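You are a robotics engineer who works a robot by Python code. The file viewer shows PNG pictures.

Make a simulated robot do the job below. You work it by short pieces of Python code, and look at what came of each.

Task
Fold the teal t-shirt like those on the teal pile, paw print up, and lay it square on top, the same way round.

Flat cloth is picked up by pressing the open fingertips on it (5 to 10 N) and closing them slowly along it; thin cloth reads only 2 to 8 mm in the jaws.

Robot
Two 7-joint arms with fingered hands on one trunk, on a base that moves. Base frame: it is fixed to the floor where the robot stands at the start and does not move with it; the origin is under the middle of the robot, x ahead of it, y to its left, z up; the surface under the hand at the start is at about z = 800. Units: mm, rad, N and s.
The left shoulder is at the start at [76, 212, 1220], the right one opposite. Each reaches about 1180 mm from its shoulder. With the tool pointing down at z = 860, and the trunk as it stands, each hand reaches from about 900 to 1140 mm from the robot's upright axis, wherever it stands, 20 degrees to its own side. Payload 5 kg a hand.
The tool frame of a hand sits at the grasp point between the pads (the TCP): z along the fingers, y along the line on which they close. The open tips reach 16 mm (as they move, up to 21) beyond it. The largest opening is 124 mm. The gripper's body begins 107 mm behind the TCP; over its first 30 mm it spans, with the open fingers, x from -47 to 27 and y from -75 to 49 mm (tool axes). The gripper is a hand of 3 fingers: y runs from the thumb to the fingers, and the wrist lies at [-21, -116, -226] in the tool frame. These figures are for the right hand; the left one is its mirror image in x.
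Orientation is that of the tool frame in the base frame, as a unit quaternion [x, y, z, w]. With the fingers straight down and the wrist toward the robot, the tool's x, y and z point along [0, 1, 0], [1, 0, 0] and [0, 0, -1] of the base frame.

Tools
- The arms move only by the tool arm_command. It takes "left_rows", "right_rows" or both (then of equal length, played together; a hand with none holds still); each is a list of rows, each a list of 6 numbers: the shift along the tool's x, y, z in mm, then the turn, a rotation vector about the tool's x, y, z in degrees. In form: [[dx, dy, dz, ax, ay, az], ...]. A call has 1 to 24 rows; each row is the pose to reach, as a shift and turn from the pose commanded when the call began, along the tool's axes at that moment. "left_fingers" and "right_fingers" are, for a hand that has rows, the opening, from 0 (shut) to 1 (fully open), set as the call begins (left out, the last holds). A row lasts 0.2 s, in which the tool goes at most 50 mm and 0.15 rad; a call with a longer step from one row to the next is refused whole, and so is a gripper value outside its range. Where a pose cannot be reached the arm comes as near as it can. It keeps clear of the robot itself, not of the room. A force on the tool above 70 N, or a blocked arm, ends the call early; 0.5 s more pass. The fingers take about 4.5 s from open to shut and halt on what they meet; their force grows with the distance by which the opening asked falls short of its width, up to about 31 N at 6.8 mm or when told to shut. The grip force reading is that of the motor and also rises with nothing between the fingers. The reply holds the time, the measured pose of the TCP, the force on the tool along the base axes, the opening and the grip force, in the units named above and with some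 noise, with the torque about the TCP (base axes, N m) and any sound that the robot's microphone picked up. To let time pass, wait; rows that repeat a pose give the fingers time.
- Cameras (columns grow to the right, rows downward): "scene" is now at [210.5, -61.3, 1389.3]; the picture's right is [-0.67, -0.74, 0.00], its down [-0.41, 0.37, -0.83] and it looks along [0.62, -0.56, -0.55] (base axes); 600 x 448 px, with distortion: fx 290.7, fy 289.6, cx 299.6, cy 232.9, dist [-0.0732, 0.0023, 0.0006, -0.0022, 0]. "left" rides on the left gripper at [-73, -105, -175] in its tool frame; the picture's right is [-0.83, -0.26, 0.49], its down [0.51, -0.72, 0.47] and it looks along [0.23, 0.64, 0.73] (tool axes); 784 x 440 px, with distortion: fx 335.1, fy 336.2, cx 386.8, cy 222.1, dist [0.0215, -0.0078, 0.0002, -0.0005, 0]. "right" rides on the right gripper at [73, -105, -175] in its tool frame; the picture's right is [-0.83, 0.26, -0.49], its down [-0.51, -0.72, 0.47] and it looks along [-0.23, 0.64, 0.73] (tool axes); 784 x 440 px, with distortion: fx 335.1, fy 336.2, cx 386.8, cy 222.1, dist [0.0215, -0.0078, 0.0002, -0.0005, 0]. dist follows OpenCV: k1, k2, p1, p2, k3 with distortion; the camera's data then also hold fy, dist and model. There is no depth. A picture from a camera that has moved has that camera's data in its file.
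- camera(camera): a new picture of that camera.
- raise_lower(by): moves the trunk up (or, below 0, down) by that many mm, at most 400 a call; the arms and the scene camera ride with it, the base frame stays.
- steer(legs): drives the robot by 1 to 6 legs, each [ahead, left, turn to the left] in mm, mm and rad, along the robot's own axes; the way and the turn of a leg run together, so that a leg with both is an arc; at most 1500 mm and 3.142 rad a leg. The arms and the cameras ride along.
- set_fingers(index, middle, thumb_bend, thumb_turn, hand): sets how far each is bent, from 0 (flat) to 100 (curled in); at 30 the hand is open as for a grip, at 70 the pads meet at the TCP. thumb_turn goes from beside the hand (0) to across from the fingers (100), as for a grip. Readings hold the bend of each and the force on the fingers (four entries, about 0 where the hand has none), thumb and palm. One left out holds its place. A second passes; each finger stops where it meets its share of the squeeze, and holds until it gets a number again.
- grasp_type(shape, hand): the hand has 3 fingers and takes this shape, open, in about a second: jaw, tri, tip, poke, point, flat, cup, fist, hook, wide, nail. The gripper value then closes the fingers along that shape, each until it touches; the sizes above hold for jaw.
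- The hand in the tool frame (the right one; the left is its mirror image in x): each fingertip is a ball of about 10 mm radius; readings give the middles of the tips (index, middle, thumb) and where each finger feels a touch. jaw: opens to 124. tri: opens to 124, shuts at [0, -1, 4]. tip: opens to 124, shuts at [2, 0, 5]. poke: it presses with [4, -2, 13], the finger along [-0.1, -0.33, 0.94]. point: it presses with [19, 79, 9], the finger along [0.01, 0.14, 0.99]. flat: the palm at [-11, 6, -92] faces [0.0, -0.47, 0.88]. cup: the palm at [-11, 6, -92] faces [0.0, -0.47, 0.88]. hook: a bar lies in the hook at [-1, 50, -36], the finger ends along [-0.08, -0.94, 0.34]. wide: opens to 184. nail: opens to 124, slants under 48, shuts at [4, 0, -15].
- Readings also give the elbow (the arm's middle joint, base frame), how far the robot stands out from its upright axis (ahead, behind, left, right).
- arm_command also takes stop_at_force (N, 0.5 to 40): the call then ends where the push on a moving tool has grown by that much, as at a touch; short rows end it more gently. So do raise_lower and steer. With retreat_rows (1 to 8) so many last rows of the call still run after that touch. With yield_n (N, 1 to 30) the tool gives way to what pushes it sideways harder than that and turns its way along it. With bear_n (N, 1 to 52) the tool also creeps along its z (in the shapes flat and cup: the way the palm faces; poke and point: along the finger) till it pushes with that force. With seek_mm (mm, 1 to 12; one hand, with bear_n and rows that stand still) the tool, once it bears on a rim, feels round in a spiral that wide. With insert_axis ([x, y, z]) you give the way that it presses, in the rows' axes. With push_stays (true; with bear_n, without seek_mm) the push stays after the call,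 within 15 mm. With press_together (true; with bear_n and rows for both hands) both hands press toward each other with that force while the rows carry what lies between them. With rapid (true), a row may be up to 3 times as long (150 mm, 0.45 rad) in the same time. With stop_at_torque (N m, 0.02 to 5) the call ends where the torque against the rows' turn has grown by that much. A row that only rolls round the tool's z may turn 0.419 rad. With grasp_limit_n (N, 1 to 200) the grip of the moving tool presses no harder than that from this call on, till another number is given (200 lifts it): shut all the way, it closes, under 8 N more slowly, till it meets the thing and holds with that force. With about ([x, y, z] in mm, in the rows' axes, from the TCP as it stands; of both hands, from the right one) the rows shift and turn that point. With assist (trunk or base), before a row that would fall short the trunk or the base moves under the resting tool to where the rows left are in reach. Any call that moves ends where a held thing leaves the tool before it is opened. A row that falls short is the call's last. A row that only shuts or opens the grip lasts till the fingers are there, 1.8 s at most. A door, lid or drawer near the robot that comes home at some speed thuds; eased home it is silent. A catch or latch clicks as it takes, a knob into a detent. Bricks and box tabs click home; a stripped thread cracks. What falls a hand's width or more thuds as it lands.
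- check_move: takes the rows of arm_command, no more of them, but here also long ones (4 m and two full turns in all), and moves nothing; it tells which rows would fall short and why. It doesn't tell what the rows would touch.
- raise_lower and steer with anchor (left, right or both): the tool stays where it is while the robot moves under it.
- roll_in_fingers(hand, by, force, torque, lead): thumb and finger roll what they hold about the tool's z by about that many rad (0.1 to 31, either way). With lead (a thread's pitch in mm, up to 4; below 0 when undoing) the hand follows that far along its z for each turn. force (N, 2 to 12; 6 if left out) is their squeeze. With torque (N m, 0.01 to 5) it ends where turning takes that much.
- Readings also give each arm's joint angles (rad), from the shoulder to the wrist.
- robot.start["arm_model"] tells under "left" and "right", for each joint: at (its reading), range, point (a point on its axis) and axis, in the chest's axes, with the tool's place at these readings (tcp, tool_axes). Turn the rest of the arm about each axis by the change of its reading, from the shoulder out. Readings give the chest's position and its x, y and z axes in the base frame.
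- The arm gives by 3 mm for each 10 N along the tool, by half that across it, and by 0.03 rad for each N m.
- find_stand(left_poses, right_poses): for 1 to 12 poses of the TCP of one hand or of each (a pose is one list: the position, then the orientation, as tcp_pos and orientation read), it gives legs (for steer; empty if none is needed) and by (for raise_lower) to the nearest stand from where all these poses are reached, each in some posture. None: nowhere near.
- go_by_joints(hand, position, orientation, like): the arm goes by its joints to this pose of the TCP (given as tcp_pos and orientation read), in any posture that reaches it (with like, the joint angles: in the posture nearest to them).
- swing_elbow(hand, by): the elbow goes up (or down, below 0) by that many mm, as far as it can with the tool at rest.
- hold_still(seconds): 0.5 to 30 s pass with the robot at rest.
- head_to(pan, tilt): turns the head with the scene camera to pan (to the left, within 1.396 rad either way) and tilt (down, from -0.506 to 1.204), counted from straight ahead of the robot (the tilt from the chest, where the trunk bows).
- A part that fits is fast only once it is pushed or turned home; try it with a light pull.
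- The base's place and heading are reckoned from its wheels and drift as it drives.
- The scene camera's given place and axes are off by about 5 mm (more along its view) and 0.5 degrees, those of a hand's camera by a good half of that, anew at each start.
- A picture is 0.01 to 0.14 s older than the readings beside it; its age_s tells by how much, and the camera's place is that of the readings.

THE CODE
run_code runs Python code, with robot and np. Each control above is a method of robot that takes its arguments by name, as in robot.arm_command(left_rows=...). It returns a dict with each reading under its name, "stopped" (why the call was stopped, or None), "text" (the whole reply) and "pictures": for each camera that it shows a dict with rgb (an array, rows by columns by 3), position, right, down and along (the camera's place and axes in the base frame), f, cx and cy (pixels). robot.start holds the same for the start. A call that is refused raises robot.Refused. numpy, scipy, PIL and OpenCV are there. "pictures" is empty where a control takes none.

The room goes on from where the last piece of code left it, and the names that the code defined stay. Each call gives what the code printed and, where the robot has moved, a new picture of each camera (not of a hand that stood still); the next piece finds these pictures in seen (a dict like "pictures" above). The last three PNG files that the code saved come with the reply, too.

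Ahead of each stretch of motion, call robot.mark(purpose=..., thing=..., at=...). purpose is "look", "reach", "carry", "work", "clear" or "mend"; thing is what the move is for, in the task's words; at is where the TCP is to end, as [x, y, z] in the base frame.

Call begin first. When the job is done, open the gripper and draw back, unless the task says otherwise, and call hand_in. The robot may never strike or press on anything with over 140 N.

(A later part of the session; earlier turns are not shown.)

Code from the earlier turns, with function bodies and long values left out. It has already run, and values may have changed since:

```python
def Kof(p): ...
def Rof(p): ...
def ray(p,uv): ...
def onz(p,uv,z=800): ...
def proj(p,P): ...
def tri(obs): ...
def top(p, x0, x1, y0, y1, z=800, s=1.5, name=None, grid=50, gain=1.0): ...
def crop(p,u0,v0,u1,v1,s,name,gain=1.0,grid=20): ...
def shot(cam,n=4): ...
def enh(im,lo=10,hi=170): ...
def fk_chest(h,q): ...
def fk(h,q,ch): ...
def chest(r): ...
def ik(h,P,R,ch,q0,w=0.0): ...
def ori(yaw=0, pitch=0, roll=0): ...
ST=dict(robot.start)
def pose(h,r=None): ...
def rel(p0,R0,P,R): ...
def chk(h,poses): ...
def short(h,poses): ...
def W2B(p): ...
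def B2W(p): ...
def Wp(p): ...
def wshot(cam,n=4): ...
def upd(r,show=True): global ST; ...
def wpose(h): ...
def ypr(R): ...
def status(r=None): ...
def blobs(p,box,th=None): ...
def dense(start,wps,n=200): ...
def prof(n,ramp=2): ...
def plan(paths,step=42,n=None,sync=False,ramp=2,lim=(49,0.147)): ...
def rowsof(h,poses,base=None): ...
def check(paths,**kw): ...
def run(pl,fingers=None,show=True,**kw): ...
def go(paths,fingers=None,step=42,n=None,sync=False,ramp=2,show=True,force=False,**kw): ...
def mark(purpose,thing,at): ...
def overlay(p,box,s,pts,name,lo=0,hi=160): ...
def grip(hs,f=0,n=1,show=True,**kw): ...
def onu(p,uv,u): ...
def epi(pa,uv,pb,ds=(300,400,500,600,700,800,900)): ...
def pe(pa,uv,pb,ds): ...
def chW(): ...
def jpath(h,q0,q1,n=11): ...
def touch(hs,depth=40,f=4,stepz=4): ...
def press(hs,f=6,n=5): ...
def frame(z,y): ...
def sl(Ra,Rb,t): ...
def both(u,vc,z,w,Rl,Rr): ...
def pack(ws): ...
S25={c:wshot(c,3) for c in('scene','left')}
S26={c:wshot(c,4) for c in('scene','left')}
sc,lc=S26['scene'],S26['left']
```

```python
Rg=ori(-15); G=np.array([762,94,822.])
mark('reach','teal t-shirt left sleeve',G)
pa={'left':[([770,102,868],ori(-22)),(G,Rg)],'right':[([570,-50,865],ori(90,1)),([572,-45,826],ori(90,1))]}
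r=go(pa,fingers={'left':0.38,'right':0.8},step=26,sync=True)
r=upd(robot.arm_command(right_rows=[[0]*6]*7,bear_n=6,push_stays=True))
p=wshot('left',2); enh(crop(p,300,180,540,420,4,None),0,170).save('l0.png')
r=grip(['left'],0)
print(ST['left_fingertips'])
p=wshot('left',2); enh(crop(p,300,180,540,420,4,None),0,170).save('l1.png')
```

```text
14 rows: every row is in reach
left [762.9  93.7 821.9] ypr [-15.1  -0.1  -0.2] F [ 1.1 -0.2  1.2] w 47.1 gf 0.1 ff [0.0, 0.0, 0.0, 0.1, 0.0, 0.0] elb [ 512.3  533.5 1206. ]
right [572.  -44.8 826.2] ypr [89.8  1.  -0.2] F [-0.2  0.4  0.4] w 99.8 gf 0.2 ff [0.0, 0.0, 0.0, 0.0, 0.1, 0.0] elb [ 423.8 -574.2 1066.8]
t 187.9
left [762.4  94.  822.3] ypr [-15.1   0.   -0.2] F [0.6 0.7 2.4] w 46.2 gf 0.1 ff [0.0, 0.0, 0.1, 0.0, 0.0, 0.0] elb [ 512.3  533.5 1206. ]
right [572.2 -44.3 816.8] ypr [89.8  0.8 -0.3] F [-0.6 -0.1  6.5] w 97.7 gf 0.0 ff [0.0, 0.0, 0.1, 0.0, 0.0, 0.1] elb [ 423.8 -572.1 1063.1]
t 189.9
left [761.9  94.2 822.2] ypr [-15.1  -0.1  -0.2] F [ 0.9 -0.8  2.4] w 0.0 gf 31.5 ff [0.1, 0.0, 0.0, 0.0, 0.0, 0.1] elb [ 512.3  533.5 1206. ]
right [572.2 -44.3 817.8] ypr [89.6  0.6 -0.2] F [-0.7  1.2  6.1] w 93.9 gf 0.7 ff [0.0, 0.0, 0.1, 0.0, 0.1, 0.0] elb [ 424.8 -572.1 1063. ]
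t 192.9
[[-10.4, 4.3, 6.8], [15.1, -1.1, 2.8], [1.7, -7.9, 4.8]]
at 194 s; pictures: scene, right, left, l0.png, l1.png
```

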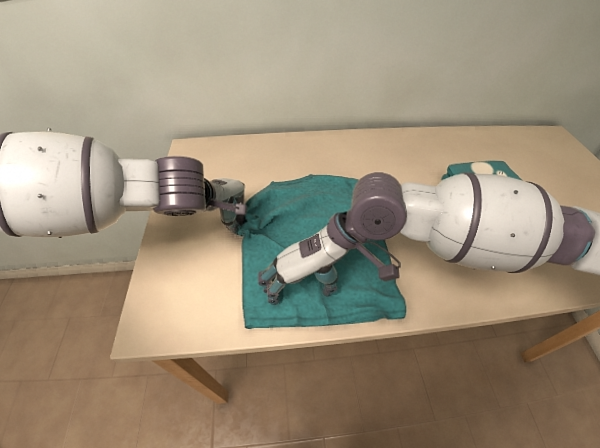

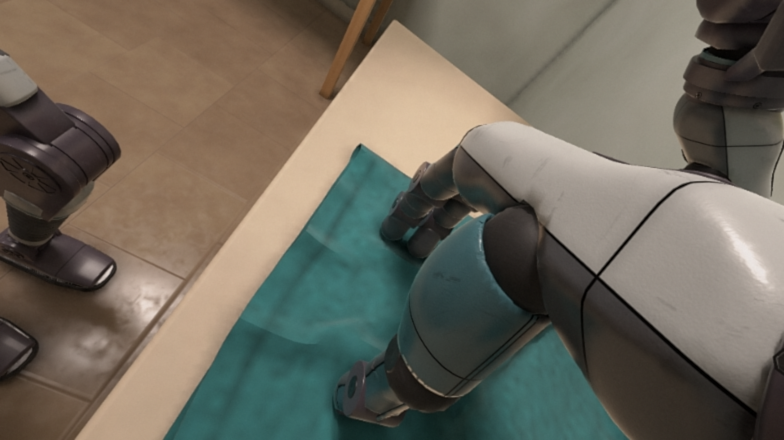

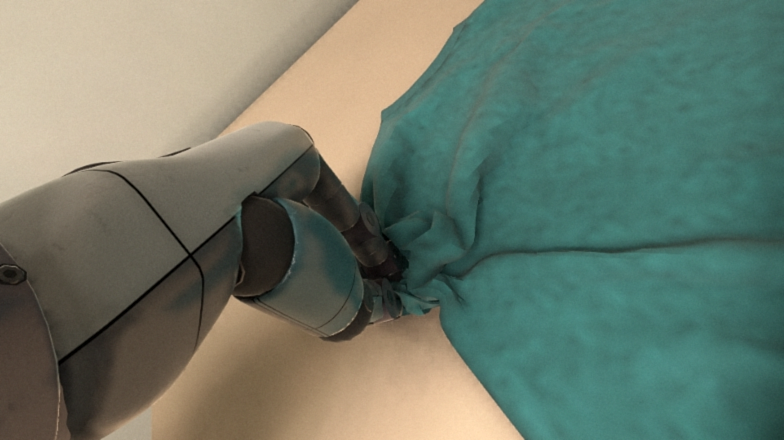

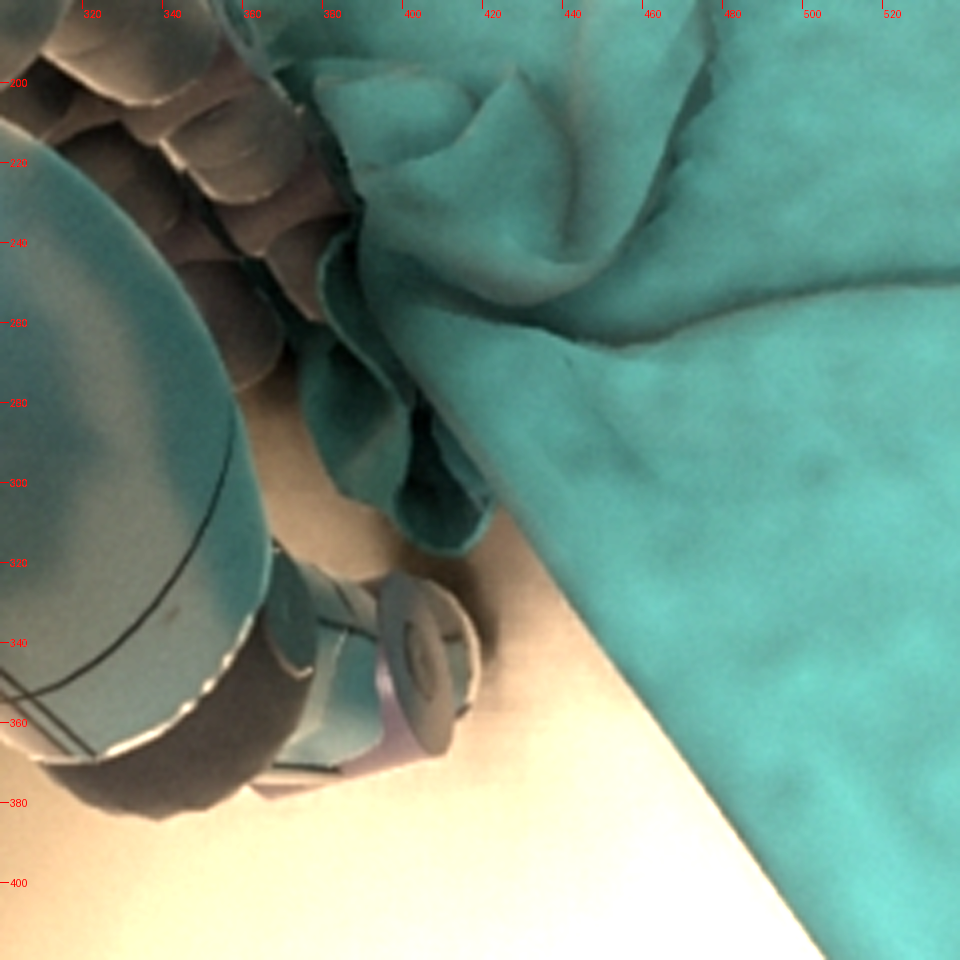

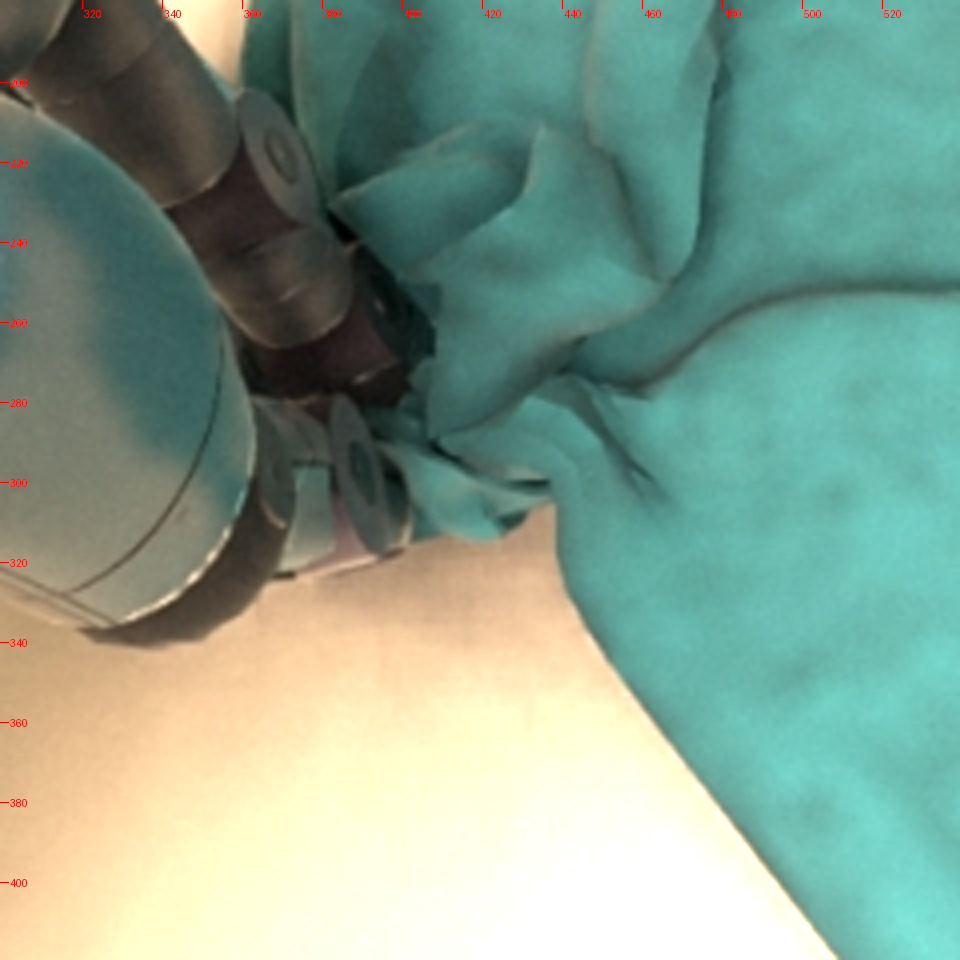

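```python
mark('work','teal t-shirt left sleeve',[835,150,845])
r=go({'left':[([780,112,842],ori(-28)),([835,150,845],ori(-55))]},step=12)
print(ST['left_fingertips'])
S27={c:wshot(c,3) for c in('scene','left')}
enh(top(S27['scene'],450,1030,-380,250,z=805,s=1.8,grid=50),0,190).save('t.png')
```

```text
22 rows: every row is in reach
left [835.3 150.5 844.6] ypr [-54.8  -0.1   0.1] F [ 0.  -0.1 -0.4] w 0.0 gf 31.1 ff [0.1, 0.0, 0.0, 0.0, 0.0, 0.0] elb [ 499.6  546.7 1242.9]
right [572.2 -45.1 817.7] ypr [89.6  0.7 -0.2] F [ 0.  -0.1  6. ] w 93.3 gf 0.6 ff [0.1, 0.1, 0.1, 0.1, 0.1, 0.0] elb [ 422.6 -571.9 1065.1]
t 199.7
[[-10.2, 4.4, 5.6], [15.1, -1.1, 2.8], [2.0, -6.0, 2.4]]
at 200 s; pictures: scene, left, t.png
```

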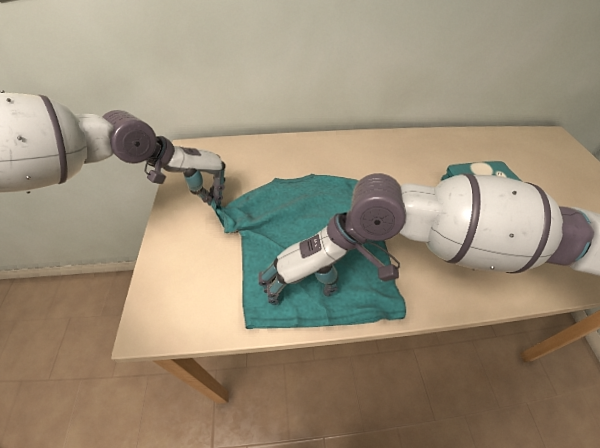

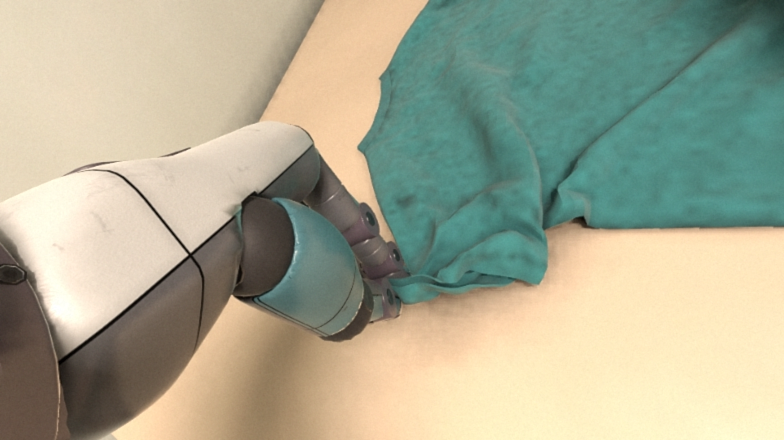

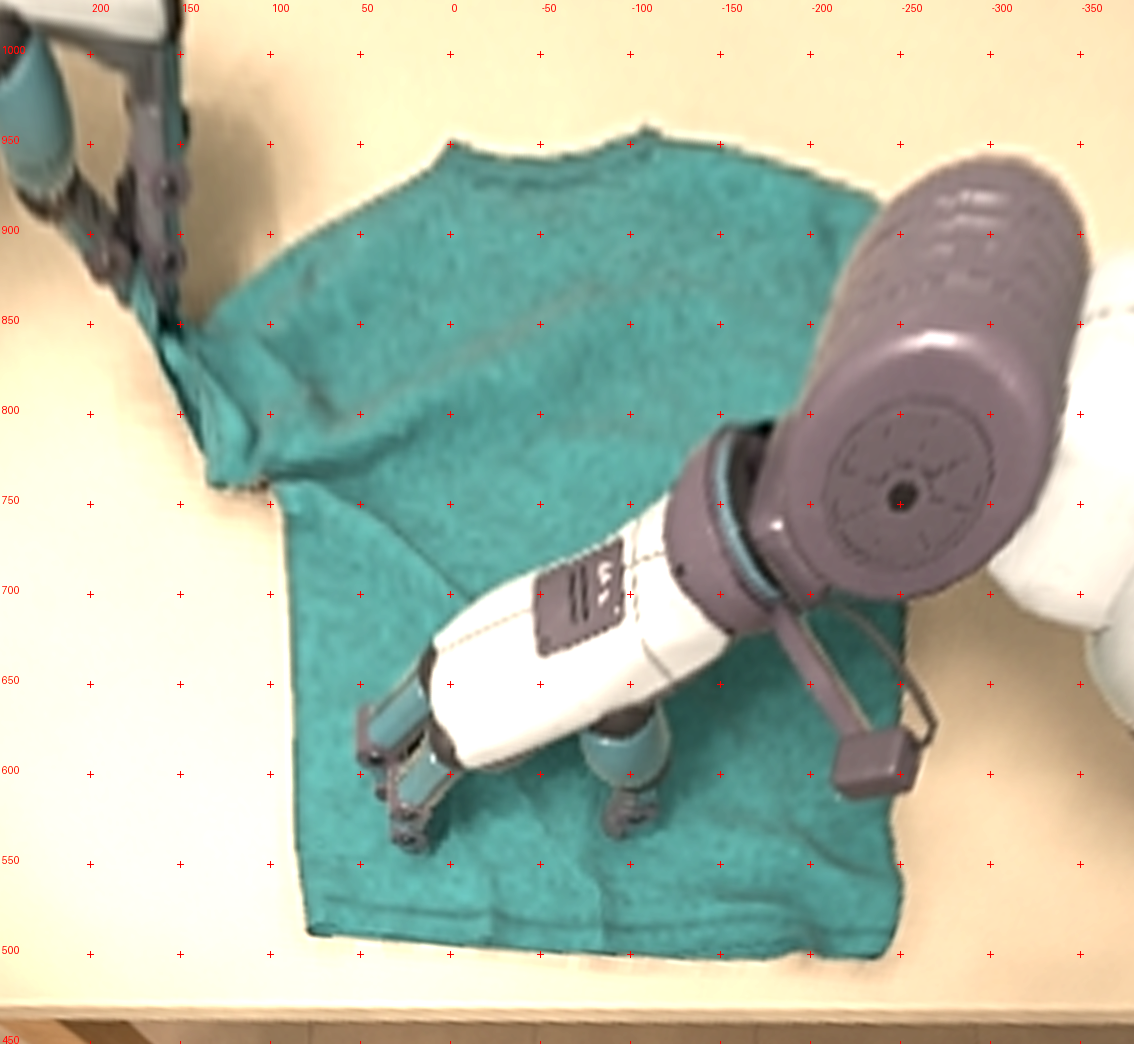

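```python
mark('work','teal t-shirt left sleeve',[888,160,838])
r=go({'left':[([888,160,838],ori(-60))]},step=6,ramp=1,stop_at_force=2.5)
print(ST['left_fingertips'])
S28={c:wshot(c,3) for c in('scene','left')}
enh(top(S28['scene'],450,1030,-380,250,z=805,s=1.8,grid=50),0,190).save('t.png')
```

```text
10 rows: every row is in reach
left [887.4 160.  838.1] ypr [-60.1  -0.2   0.2] F [ 0.1 -0.3 -0.1] w 0.0 gf 30.9 ff [0.0, 0.0, 0.0, 0.0, 0.1, 0.1] elb [ 518.6  526.4 1211.9]
right [572.1 -44.8 817.7] ypr [89.6  0.7 -0.2] F [ 0.4 -0.1  5.8] w 93.3 gf 0.9 ff [0.1, 0.1, 0.0, 0.1, 0.0, 0.1] elb [ 423.7 -572.2 1063. ]
t 202.7
[[-10.2, 4.4, 5.6], [15.1, -1.1, 2.8], [2.0, -6.0, 2.4]]
at 203 s; pictures: scene, left, t.png
```

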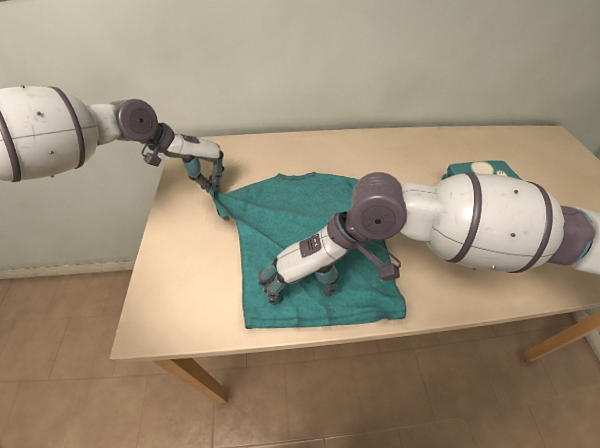

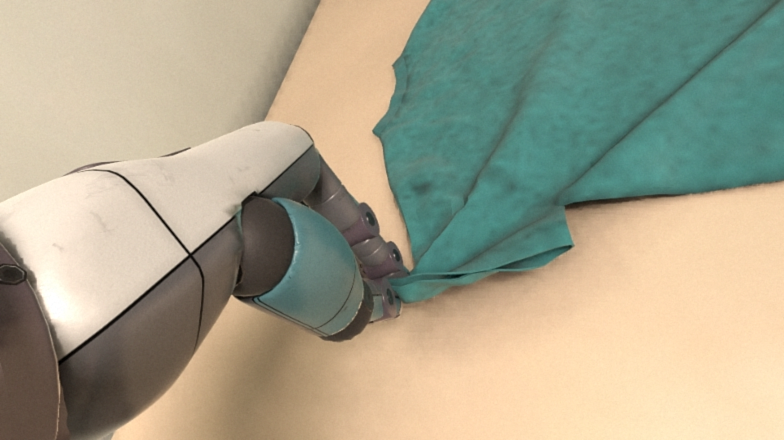

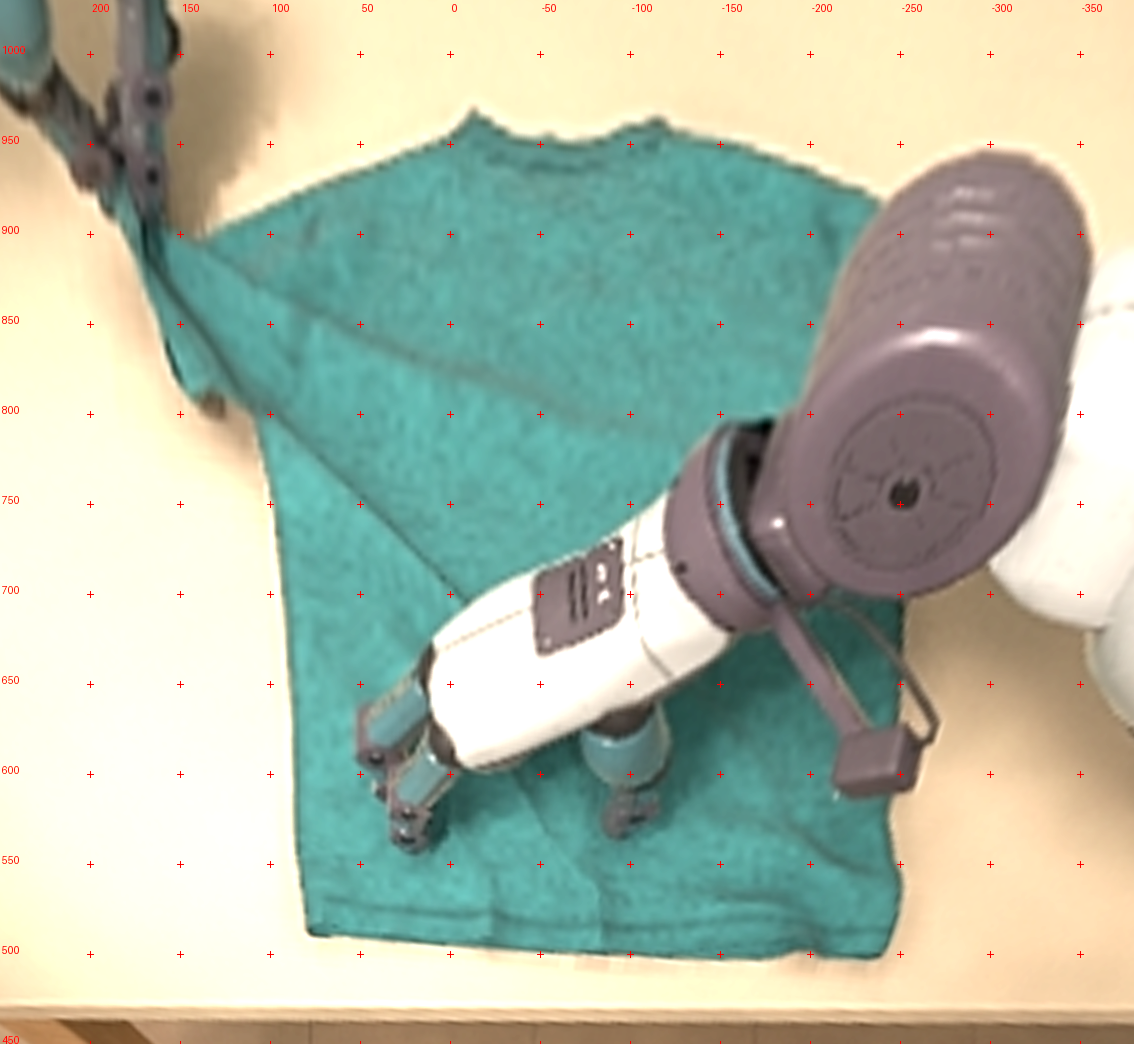

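```python
mark('work','teal t-shirt left side',[875,45,955])
r=go({'left':[([885,150,880],ori(-62)),([880,105,930],ori(-66)),([878,45,955],ori(-70))]},step=16)
S29={c:wshot(c,3) for c in('scene','left','right')}
enh(crop(S29['scene'],200,130,380,350,5,None),10,190).save('s.png')
```

```text
13 rows: every row is in reach
left [878.7  45.6 954.7] ypr [-69.7  -0.    0. ] F [-0.1  0.3 -0.6] w 0.0 gf 30.7 ff [0.0, 0.0, 0.0, 0.1, 0.0, 0.0] elb [ 556.2  473.8 1263.1]
right [572.1 -44.8 817.7] ypr [89.6  0.7 -0.2] F [0.8 0.  5.1] w 93.3 gf 0.3 ff [0.0, 0.1, 0.1, 0.0, 0.0, 0.0] elb [ 423.6 -572.1 1061.8]
t 205.7
at 206 s; pictures: scene, left, s.png
```

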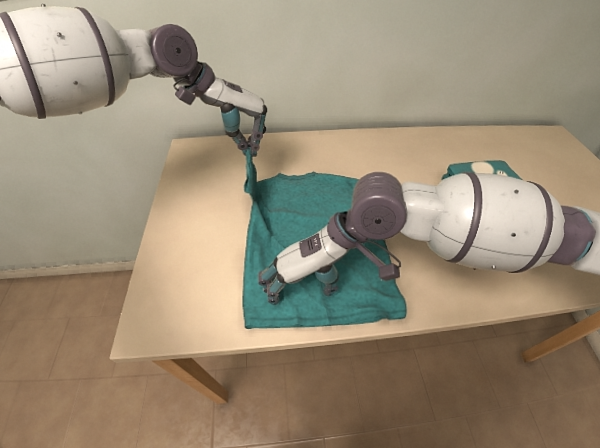

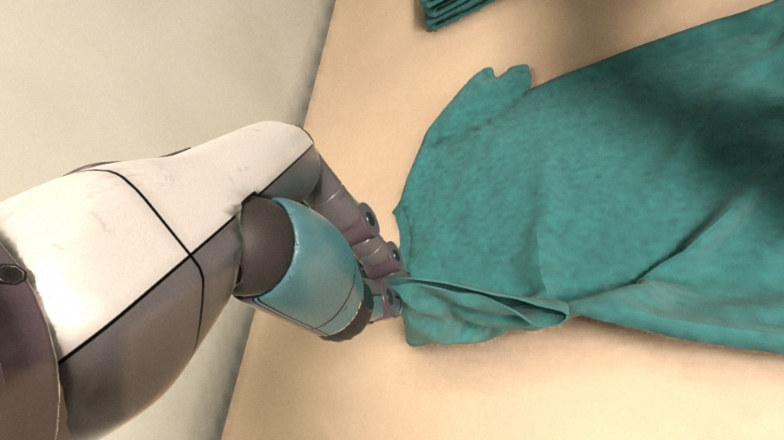

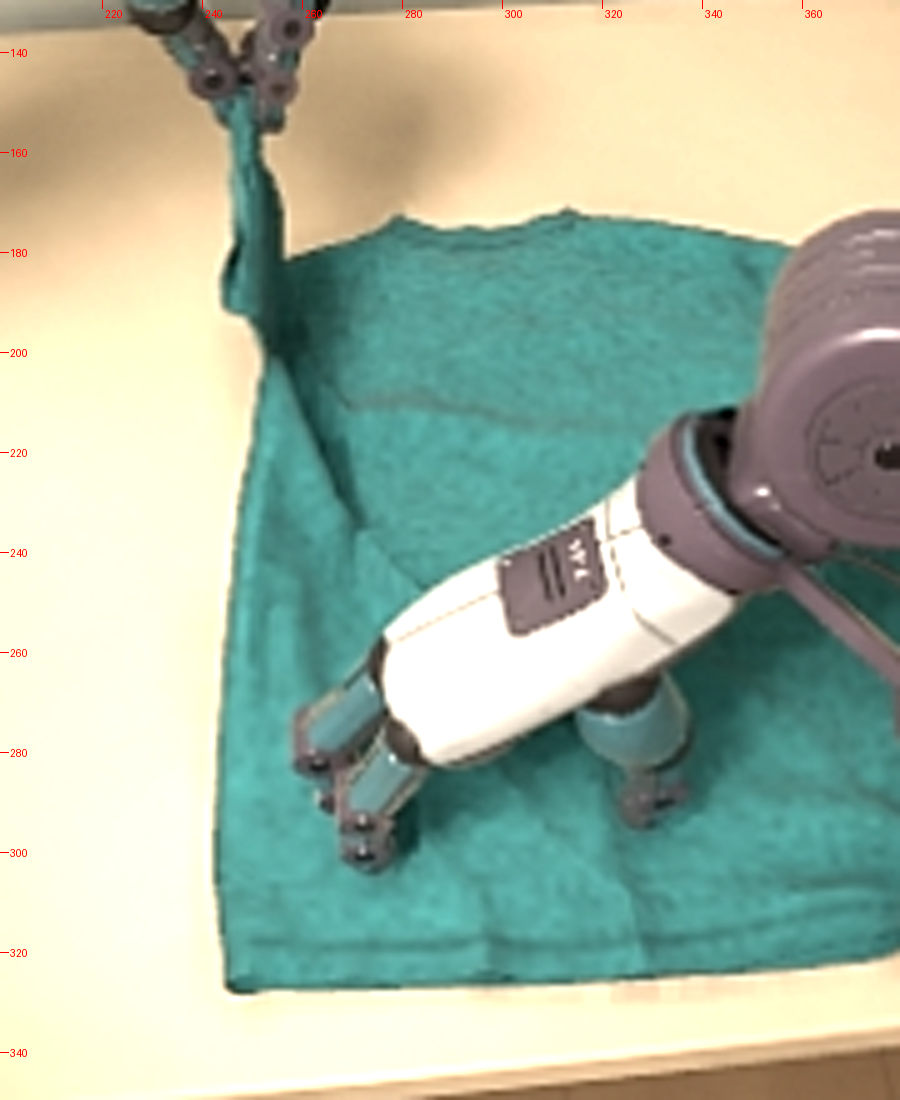

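```python
mark('work','teal t-shirt left side',[872,-72,845])
r=go({'left':[([876,-15,925],ori(-76,-15)),([872,-72,848],ori(-80,-32))]},step=16)
S30={c:wshot(c,3) for c in('scene','left','right')}
enh(top(S30['scene'],450,1030,-380,250,z=812,s=1.8,grid=50),0,190).save('t.png')
```

```text
15 rows: every row is in reach
left [871.4 -72.7 848.7] ypr [-80.1 -32.   -0. ] F [ 0.6 -0.1 -0.6] w 0.0 gf 30.5 ff [0.0, 0.0, 0.0, 0.0, 0.0, 0.1] elb [ 632.8  233.2 1252.1]
right [571.9 -44.9 817.5] ypr [89.6  0.6 -0.2] F [1.2 0.9 7.8] w 93.6 gf 1.3 ff [0.1, 0.0, 0.0, 0.0, 0.0, 0.0] elb [ 423.6 -572.1 1061.8]
t 209.6
at 210 s; pictures: scene, left, t.png
```

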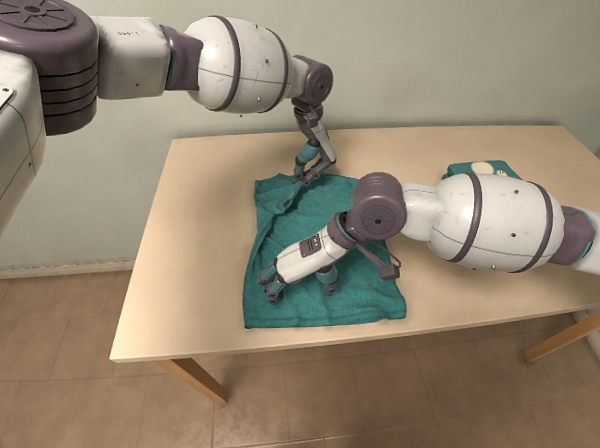

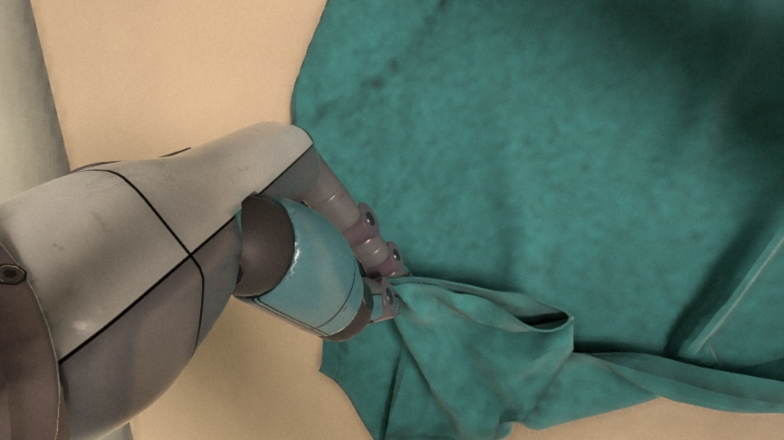

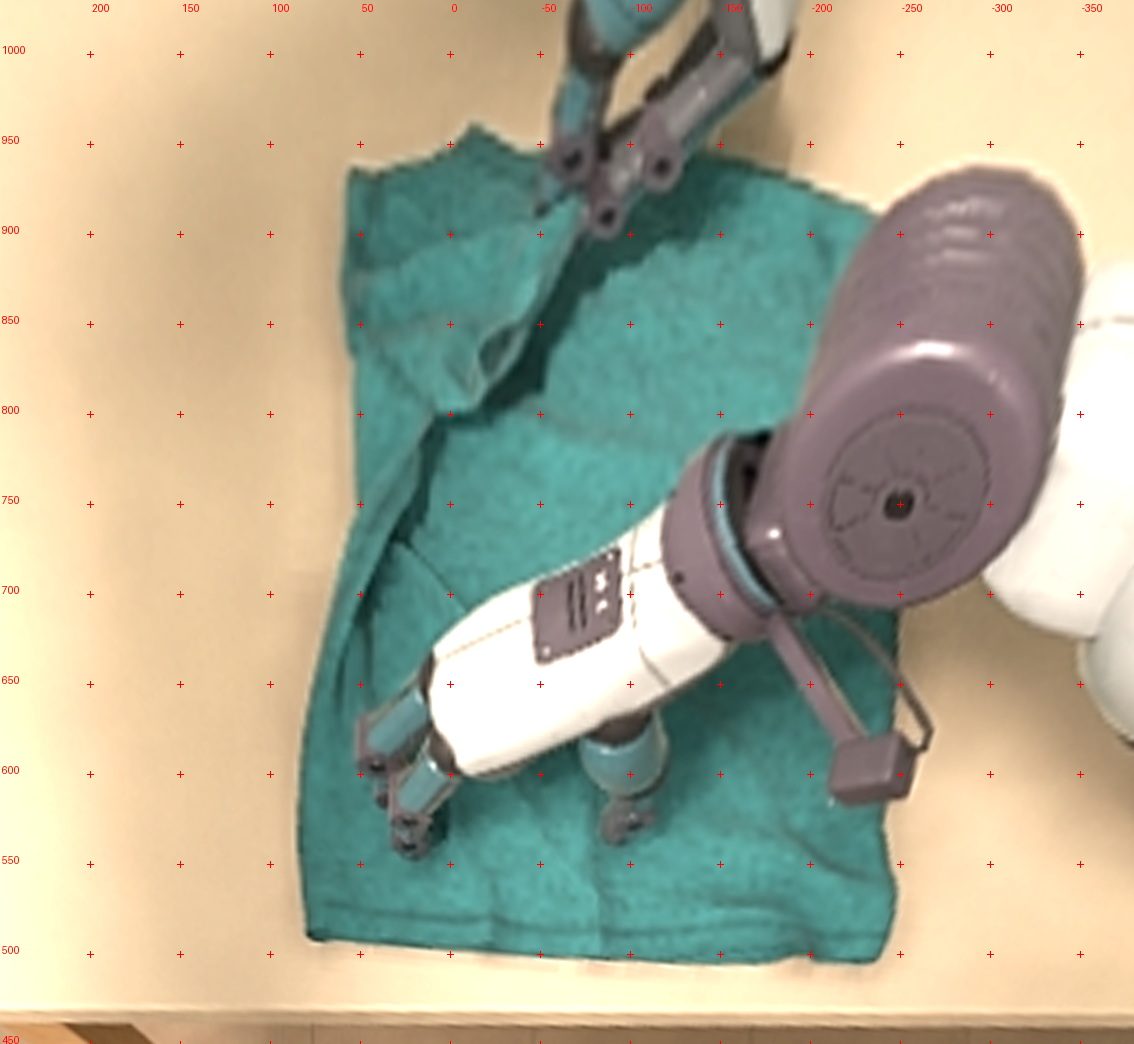

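```python
mark('work','teal t-shirt left side',[878,-116,845])
r=go({'left':[([878,-116,845],ori(-80,-35))]},step=10,ramp=1)
S31={c:wshot(c,3) for c in('scene','left','right')}
enh(top(S31['scene'],450,1030,-380,250,z=812,s=1.8,grid=50),0,190).save('t.png')
```

```text
6 rows: every row is in reach
left [ 877.5 -116.1  844.9] ypr [-80. -35.  -0.] F [ 0.   0.  -0.3] w 0.0 gf 31.1 ff [0.1, 0.0, 0.0, 0.1, 0.0, 0.1] elb [ 632.4  172.5 1237.9]
right [572.4 -44.9 817.7] ypr [89.6  0.7 -0.2] F [0.1 0.7 5.1] w 93.6 gf 0.8 ff [0.0, 0.1, 0.0, 0.0, 0.0, 0.0] elb [ 423.7 -572.3 1062.9]
t 211.7
at 212 s; pictures: scene, left, t.png
```

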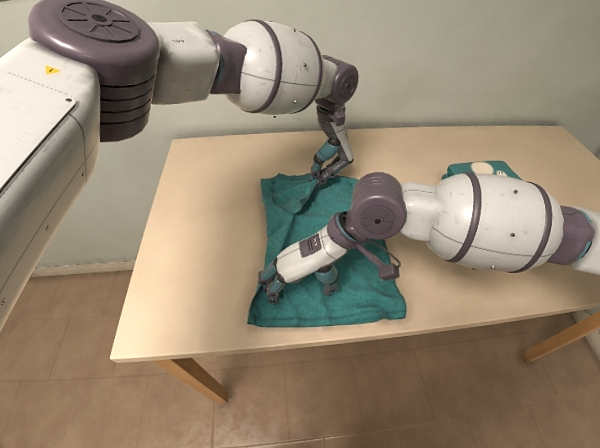

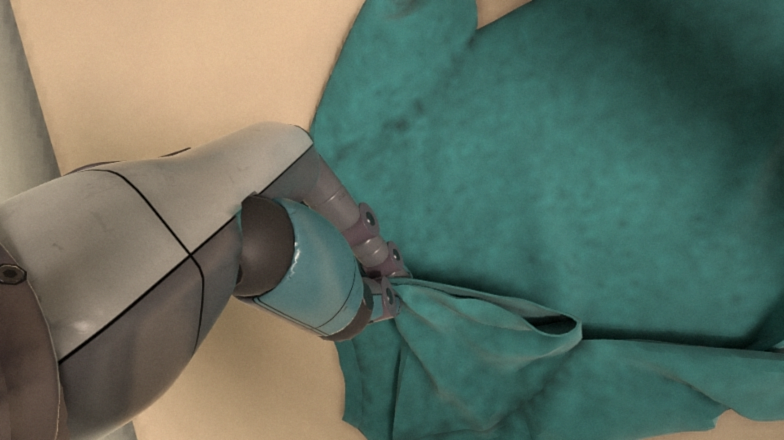

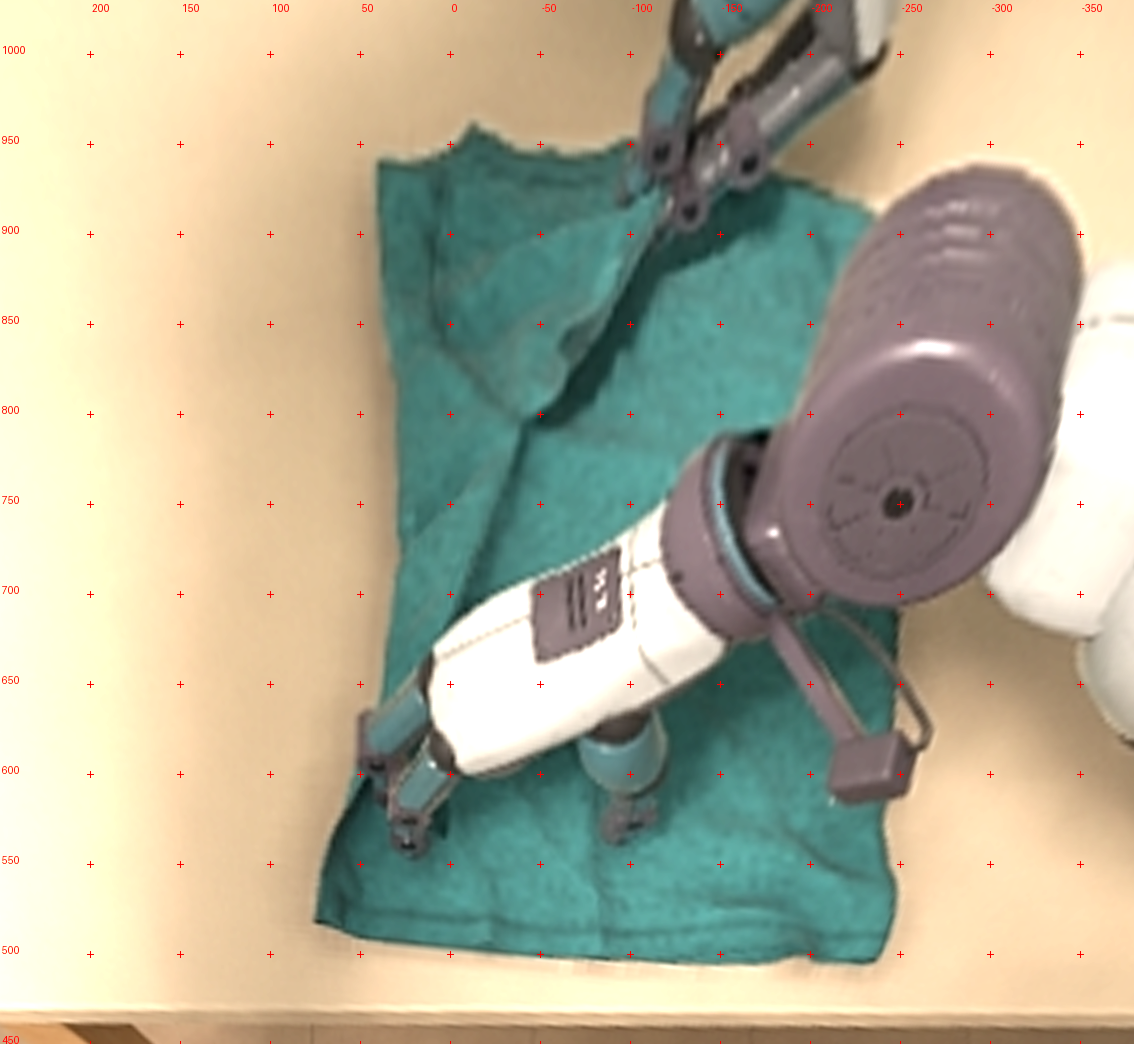

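```python
sc,rc=S31['scene'],S31['right']
enh(crop(rc,280,100,500,300,5,None),0,130).save('r.png')
enh(crop(sc,230,250,330,340,10,None),0,170).save('s.png')
```

```text
at 212 s; pictures: r.png, s.png
```

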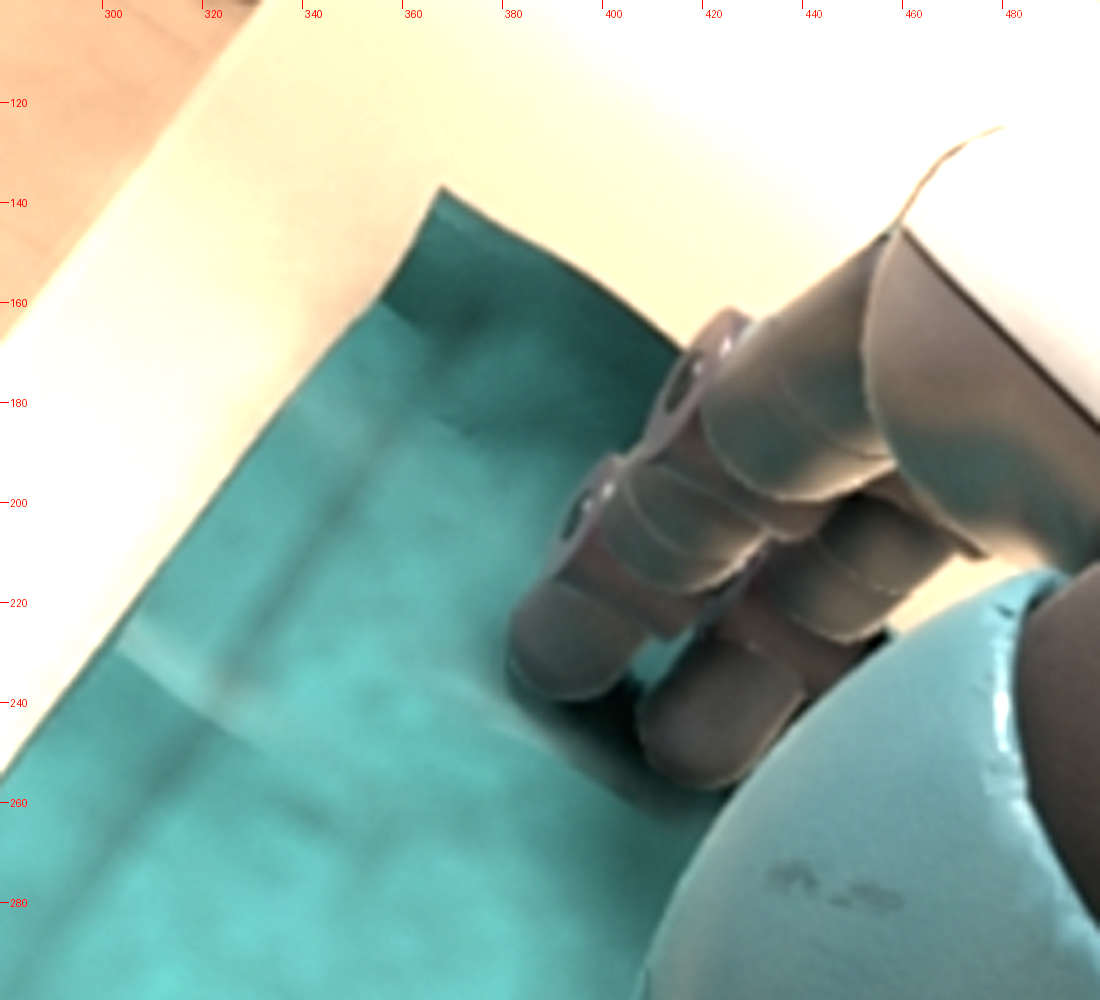

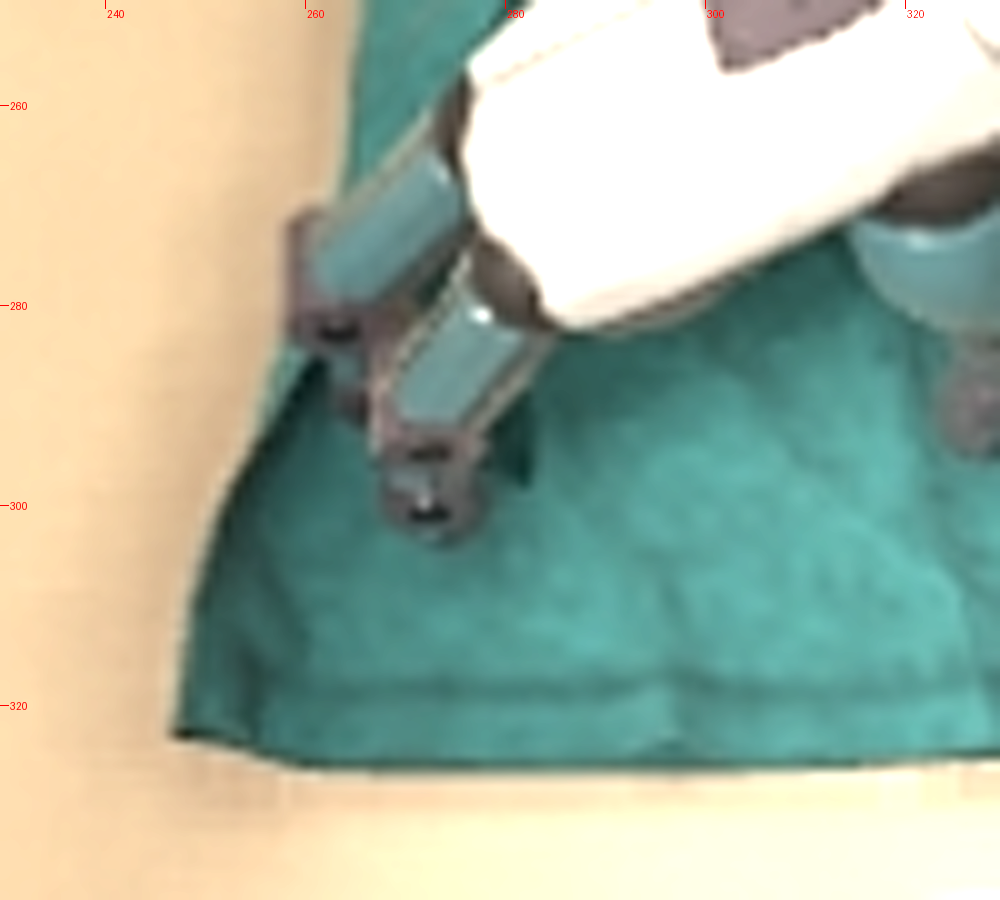

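```python
print(tri([(sc,(247,323)),(rc,(368,137))]))
mark('reach','teal t-shirt hem corner',[545,45,885])
r=go({'right':[([570,-50,868],ori(90)),([550,15,890],ori(92))]},fingers={'right':0.42},step=18)
S32={c:wshot(c,3) for c in('scene','right')}
sc,rc=S32['scene'],S32['right']
enh(crop(rc,220,140,460,360,5,None),0,150).save('r.png')
enh(crop(sc,220,220,340,340,8,None),0,170).save('s.png')
```

```text
(array([515.8,  74.1, 816.7]), [0.17834917070794618, 0.17834917070806836])
9 rows: every row is in reach
STOPPED: stopped in row 4 (right hand): the held thing left the tool; the commanded pose is now the measured one
left [ 878.3 -116.4  845.2] ypr [-80.  -34.9  -0. ] F [0.4 0.1 0.1] w 0.0 gf 30.6 ff [0.0, 0.0, 0.0, 0.0, 0.1, 0.0] elb [ 632.4  172.5 1237.9]
right [569.7 -50.4 861.5] ypr [90.1  0.3  0.1] F [0.  0.4 0. ] w 44.3 gf 0.0 ff [0.0, 0.0, 0.0, 0.1, 0.0, 0.0] elb [ 426.5 -577.9 1080.9]
t 213.2
at 213 s; pictures: scene, right, r.png, s.png
```

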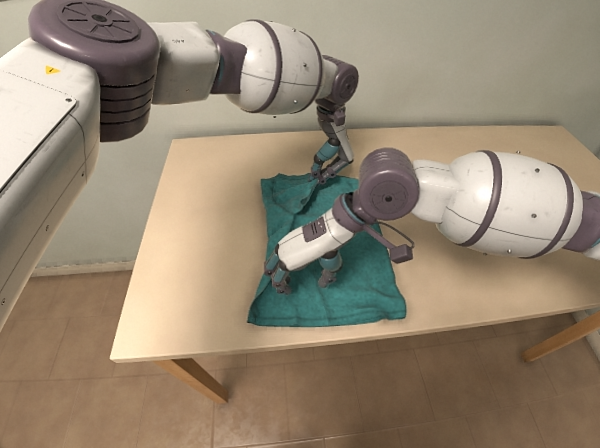

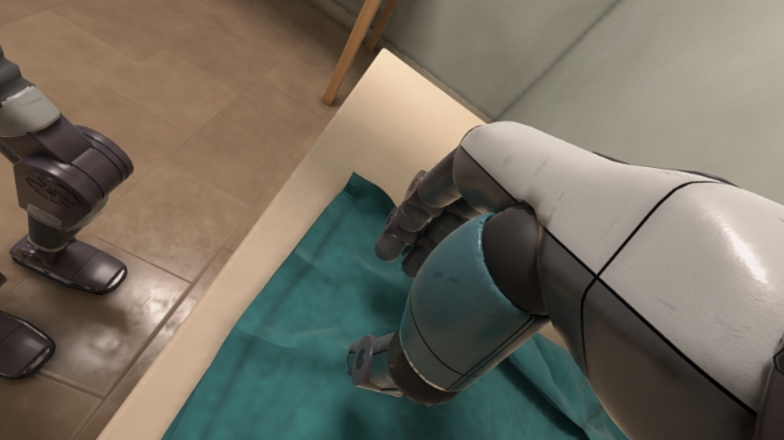

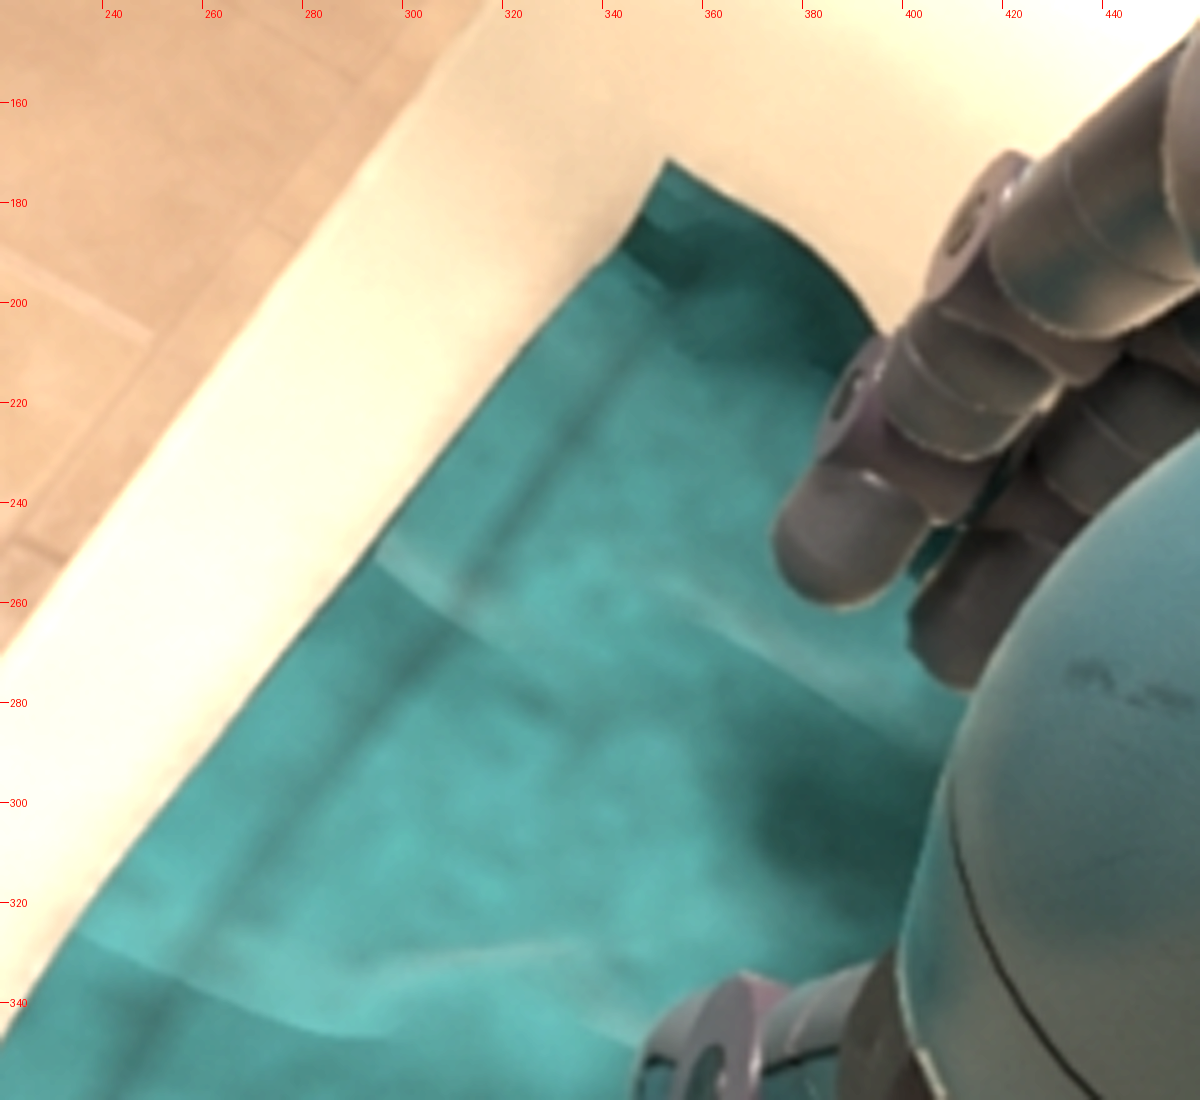

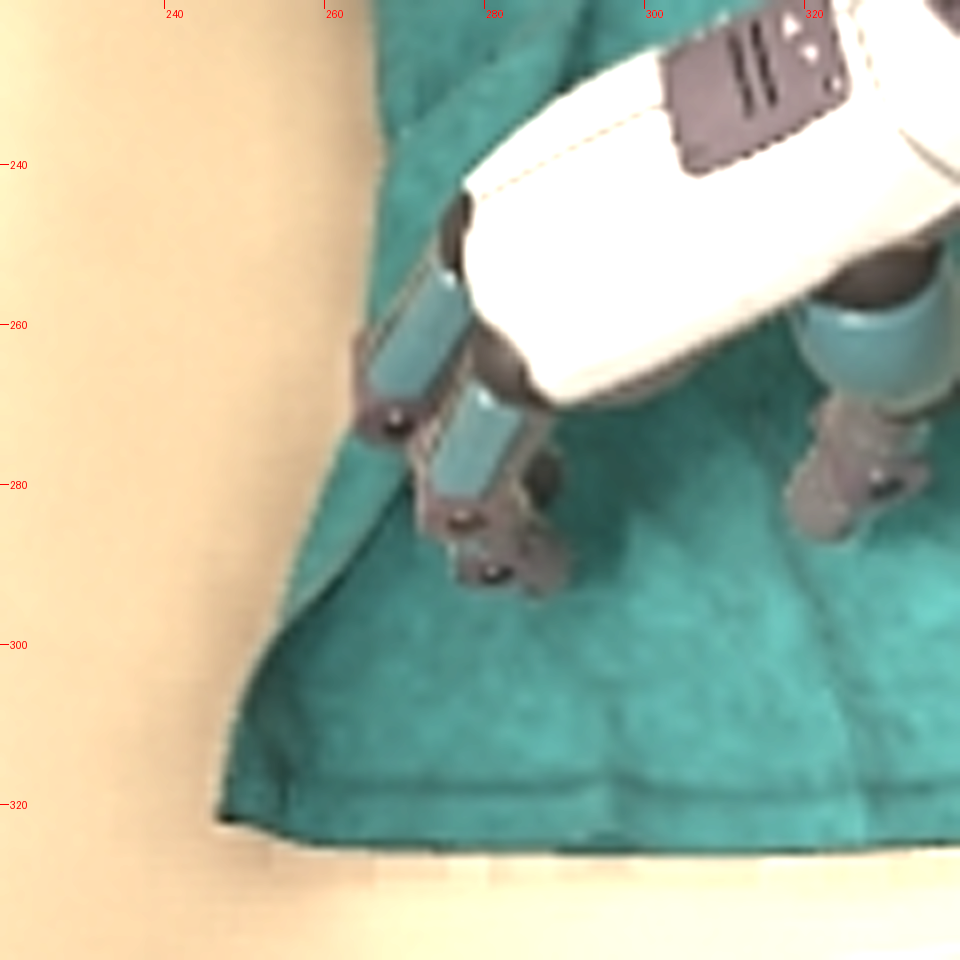

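```python
print(tri([(sc,(247,322)),(rc,(353,171))]))
pe(rc,(385,195),sc,(230,245,260,275,290))
pe(rc,(372,183),sc,(230,245,260,275,290))
Rg=ori(88,-8); G=np.array([542,56,824.])
mark('reach','teal t-shirt hem corner',G)
r=go({'right':[([552,20,880],ori(89,-4)),([543,60,862],Rg),(G+[0,4,0],Rg)]},step=20)
S33={c:wshot(c,2) for c in('scene','right')}
enh(crop(S33['right'],260,180,480,400,5,None),0,150).save('r.png')
```

```text
(array([519.4,  74.5, 812.7]), [0.4625937108984265, 0.46259371089845713])
(385, 195) [540.   4. 878.]->[281. 295.] | [542.  14. 868.]->[275. 296.] | [545.  25. 857.]->[270. 298.] | [548.  35. 847.]->[265. 300.] | [550.  46. 837.]->[260. 301.]
(372, 183) [528.   7. 878.]->[280. 301.] | [530.  17. 868.]->[274. 303.] | [532.  28. 858.]->[269. 305.] | [534.  39. 847.]->[263. 306.] | [536.  49. 837.]->[258. 308.]
10 rows: every row is in reach
left [ 878.5 -116.3  845.1] ypr [-80.  -34.9  -0. ] F [0.1 0.2 0.1] w 0.0 gf 30.6 ff [0.1, 0.0, 0.0, 0.0, 0.0, 0.0] elb [ 632.4  172.5 1237.9]
right [541.7  60.  823.9] ypr [88.  -8.   0.2] F [-0.1  0.5  0.3] w 49.3 gf 0.1 ff [0.0, 0.0, 0.1, 0.0, 0.0, 0.0] elb [ 515.4 -463.6 1037. ]
t 215.8
at 216 s; pictures: scene, right, r.png
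```

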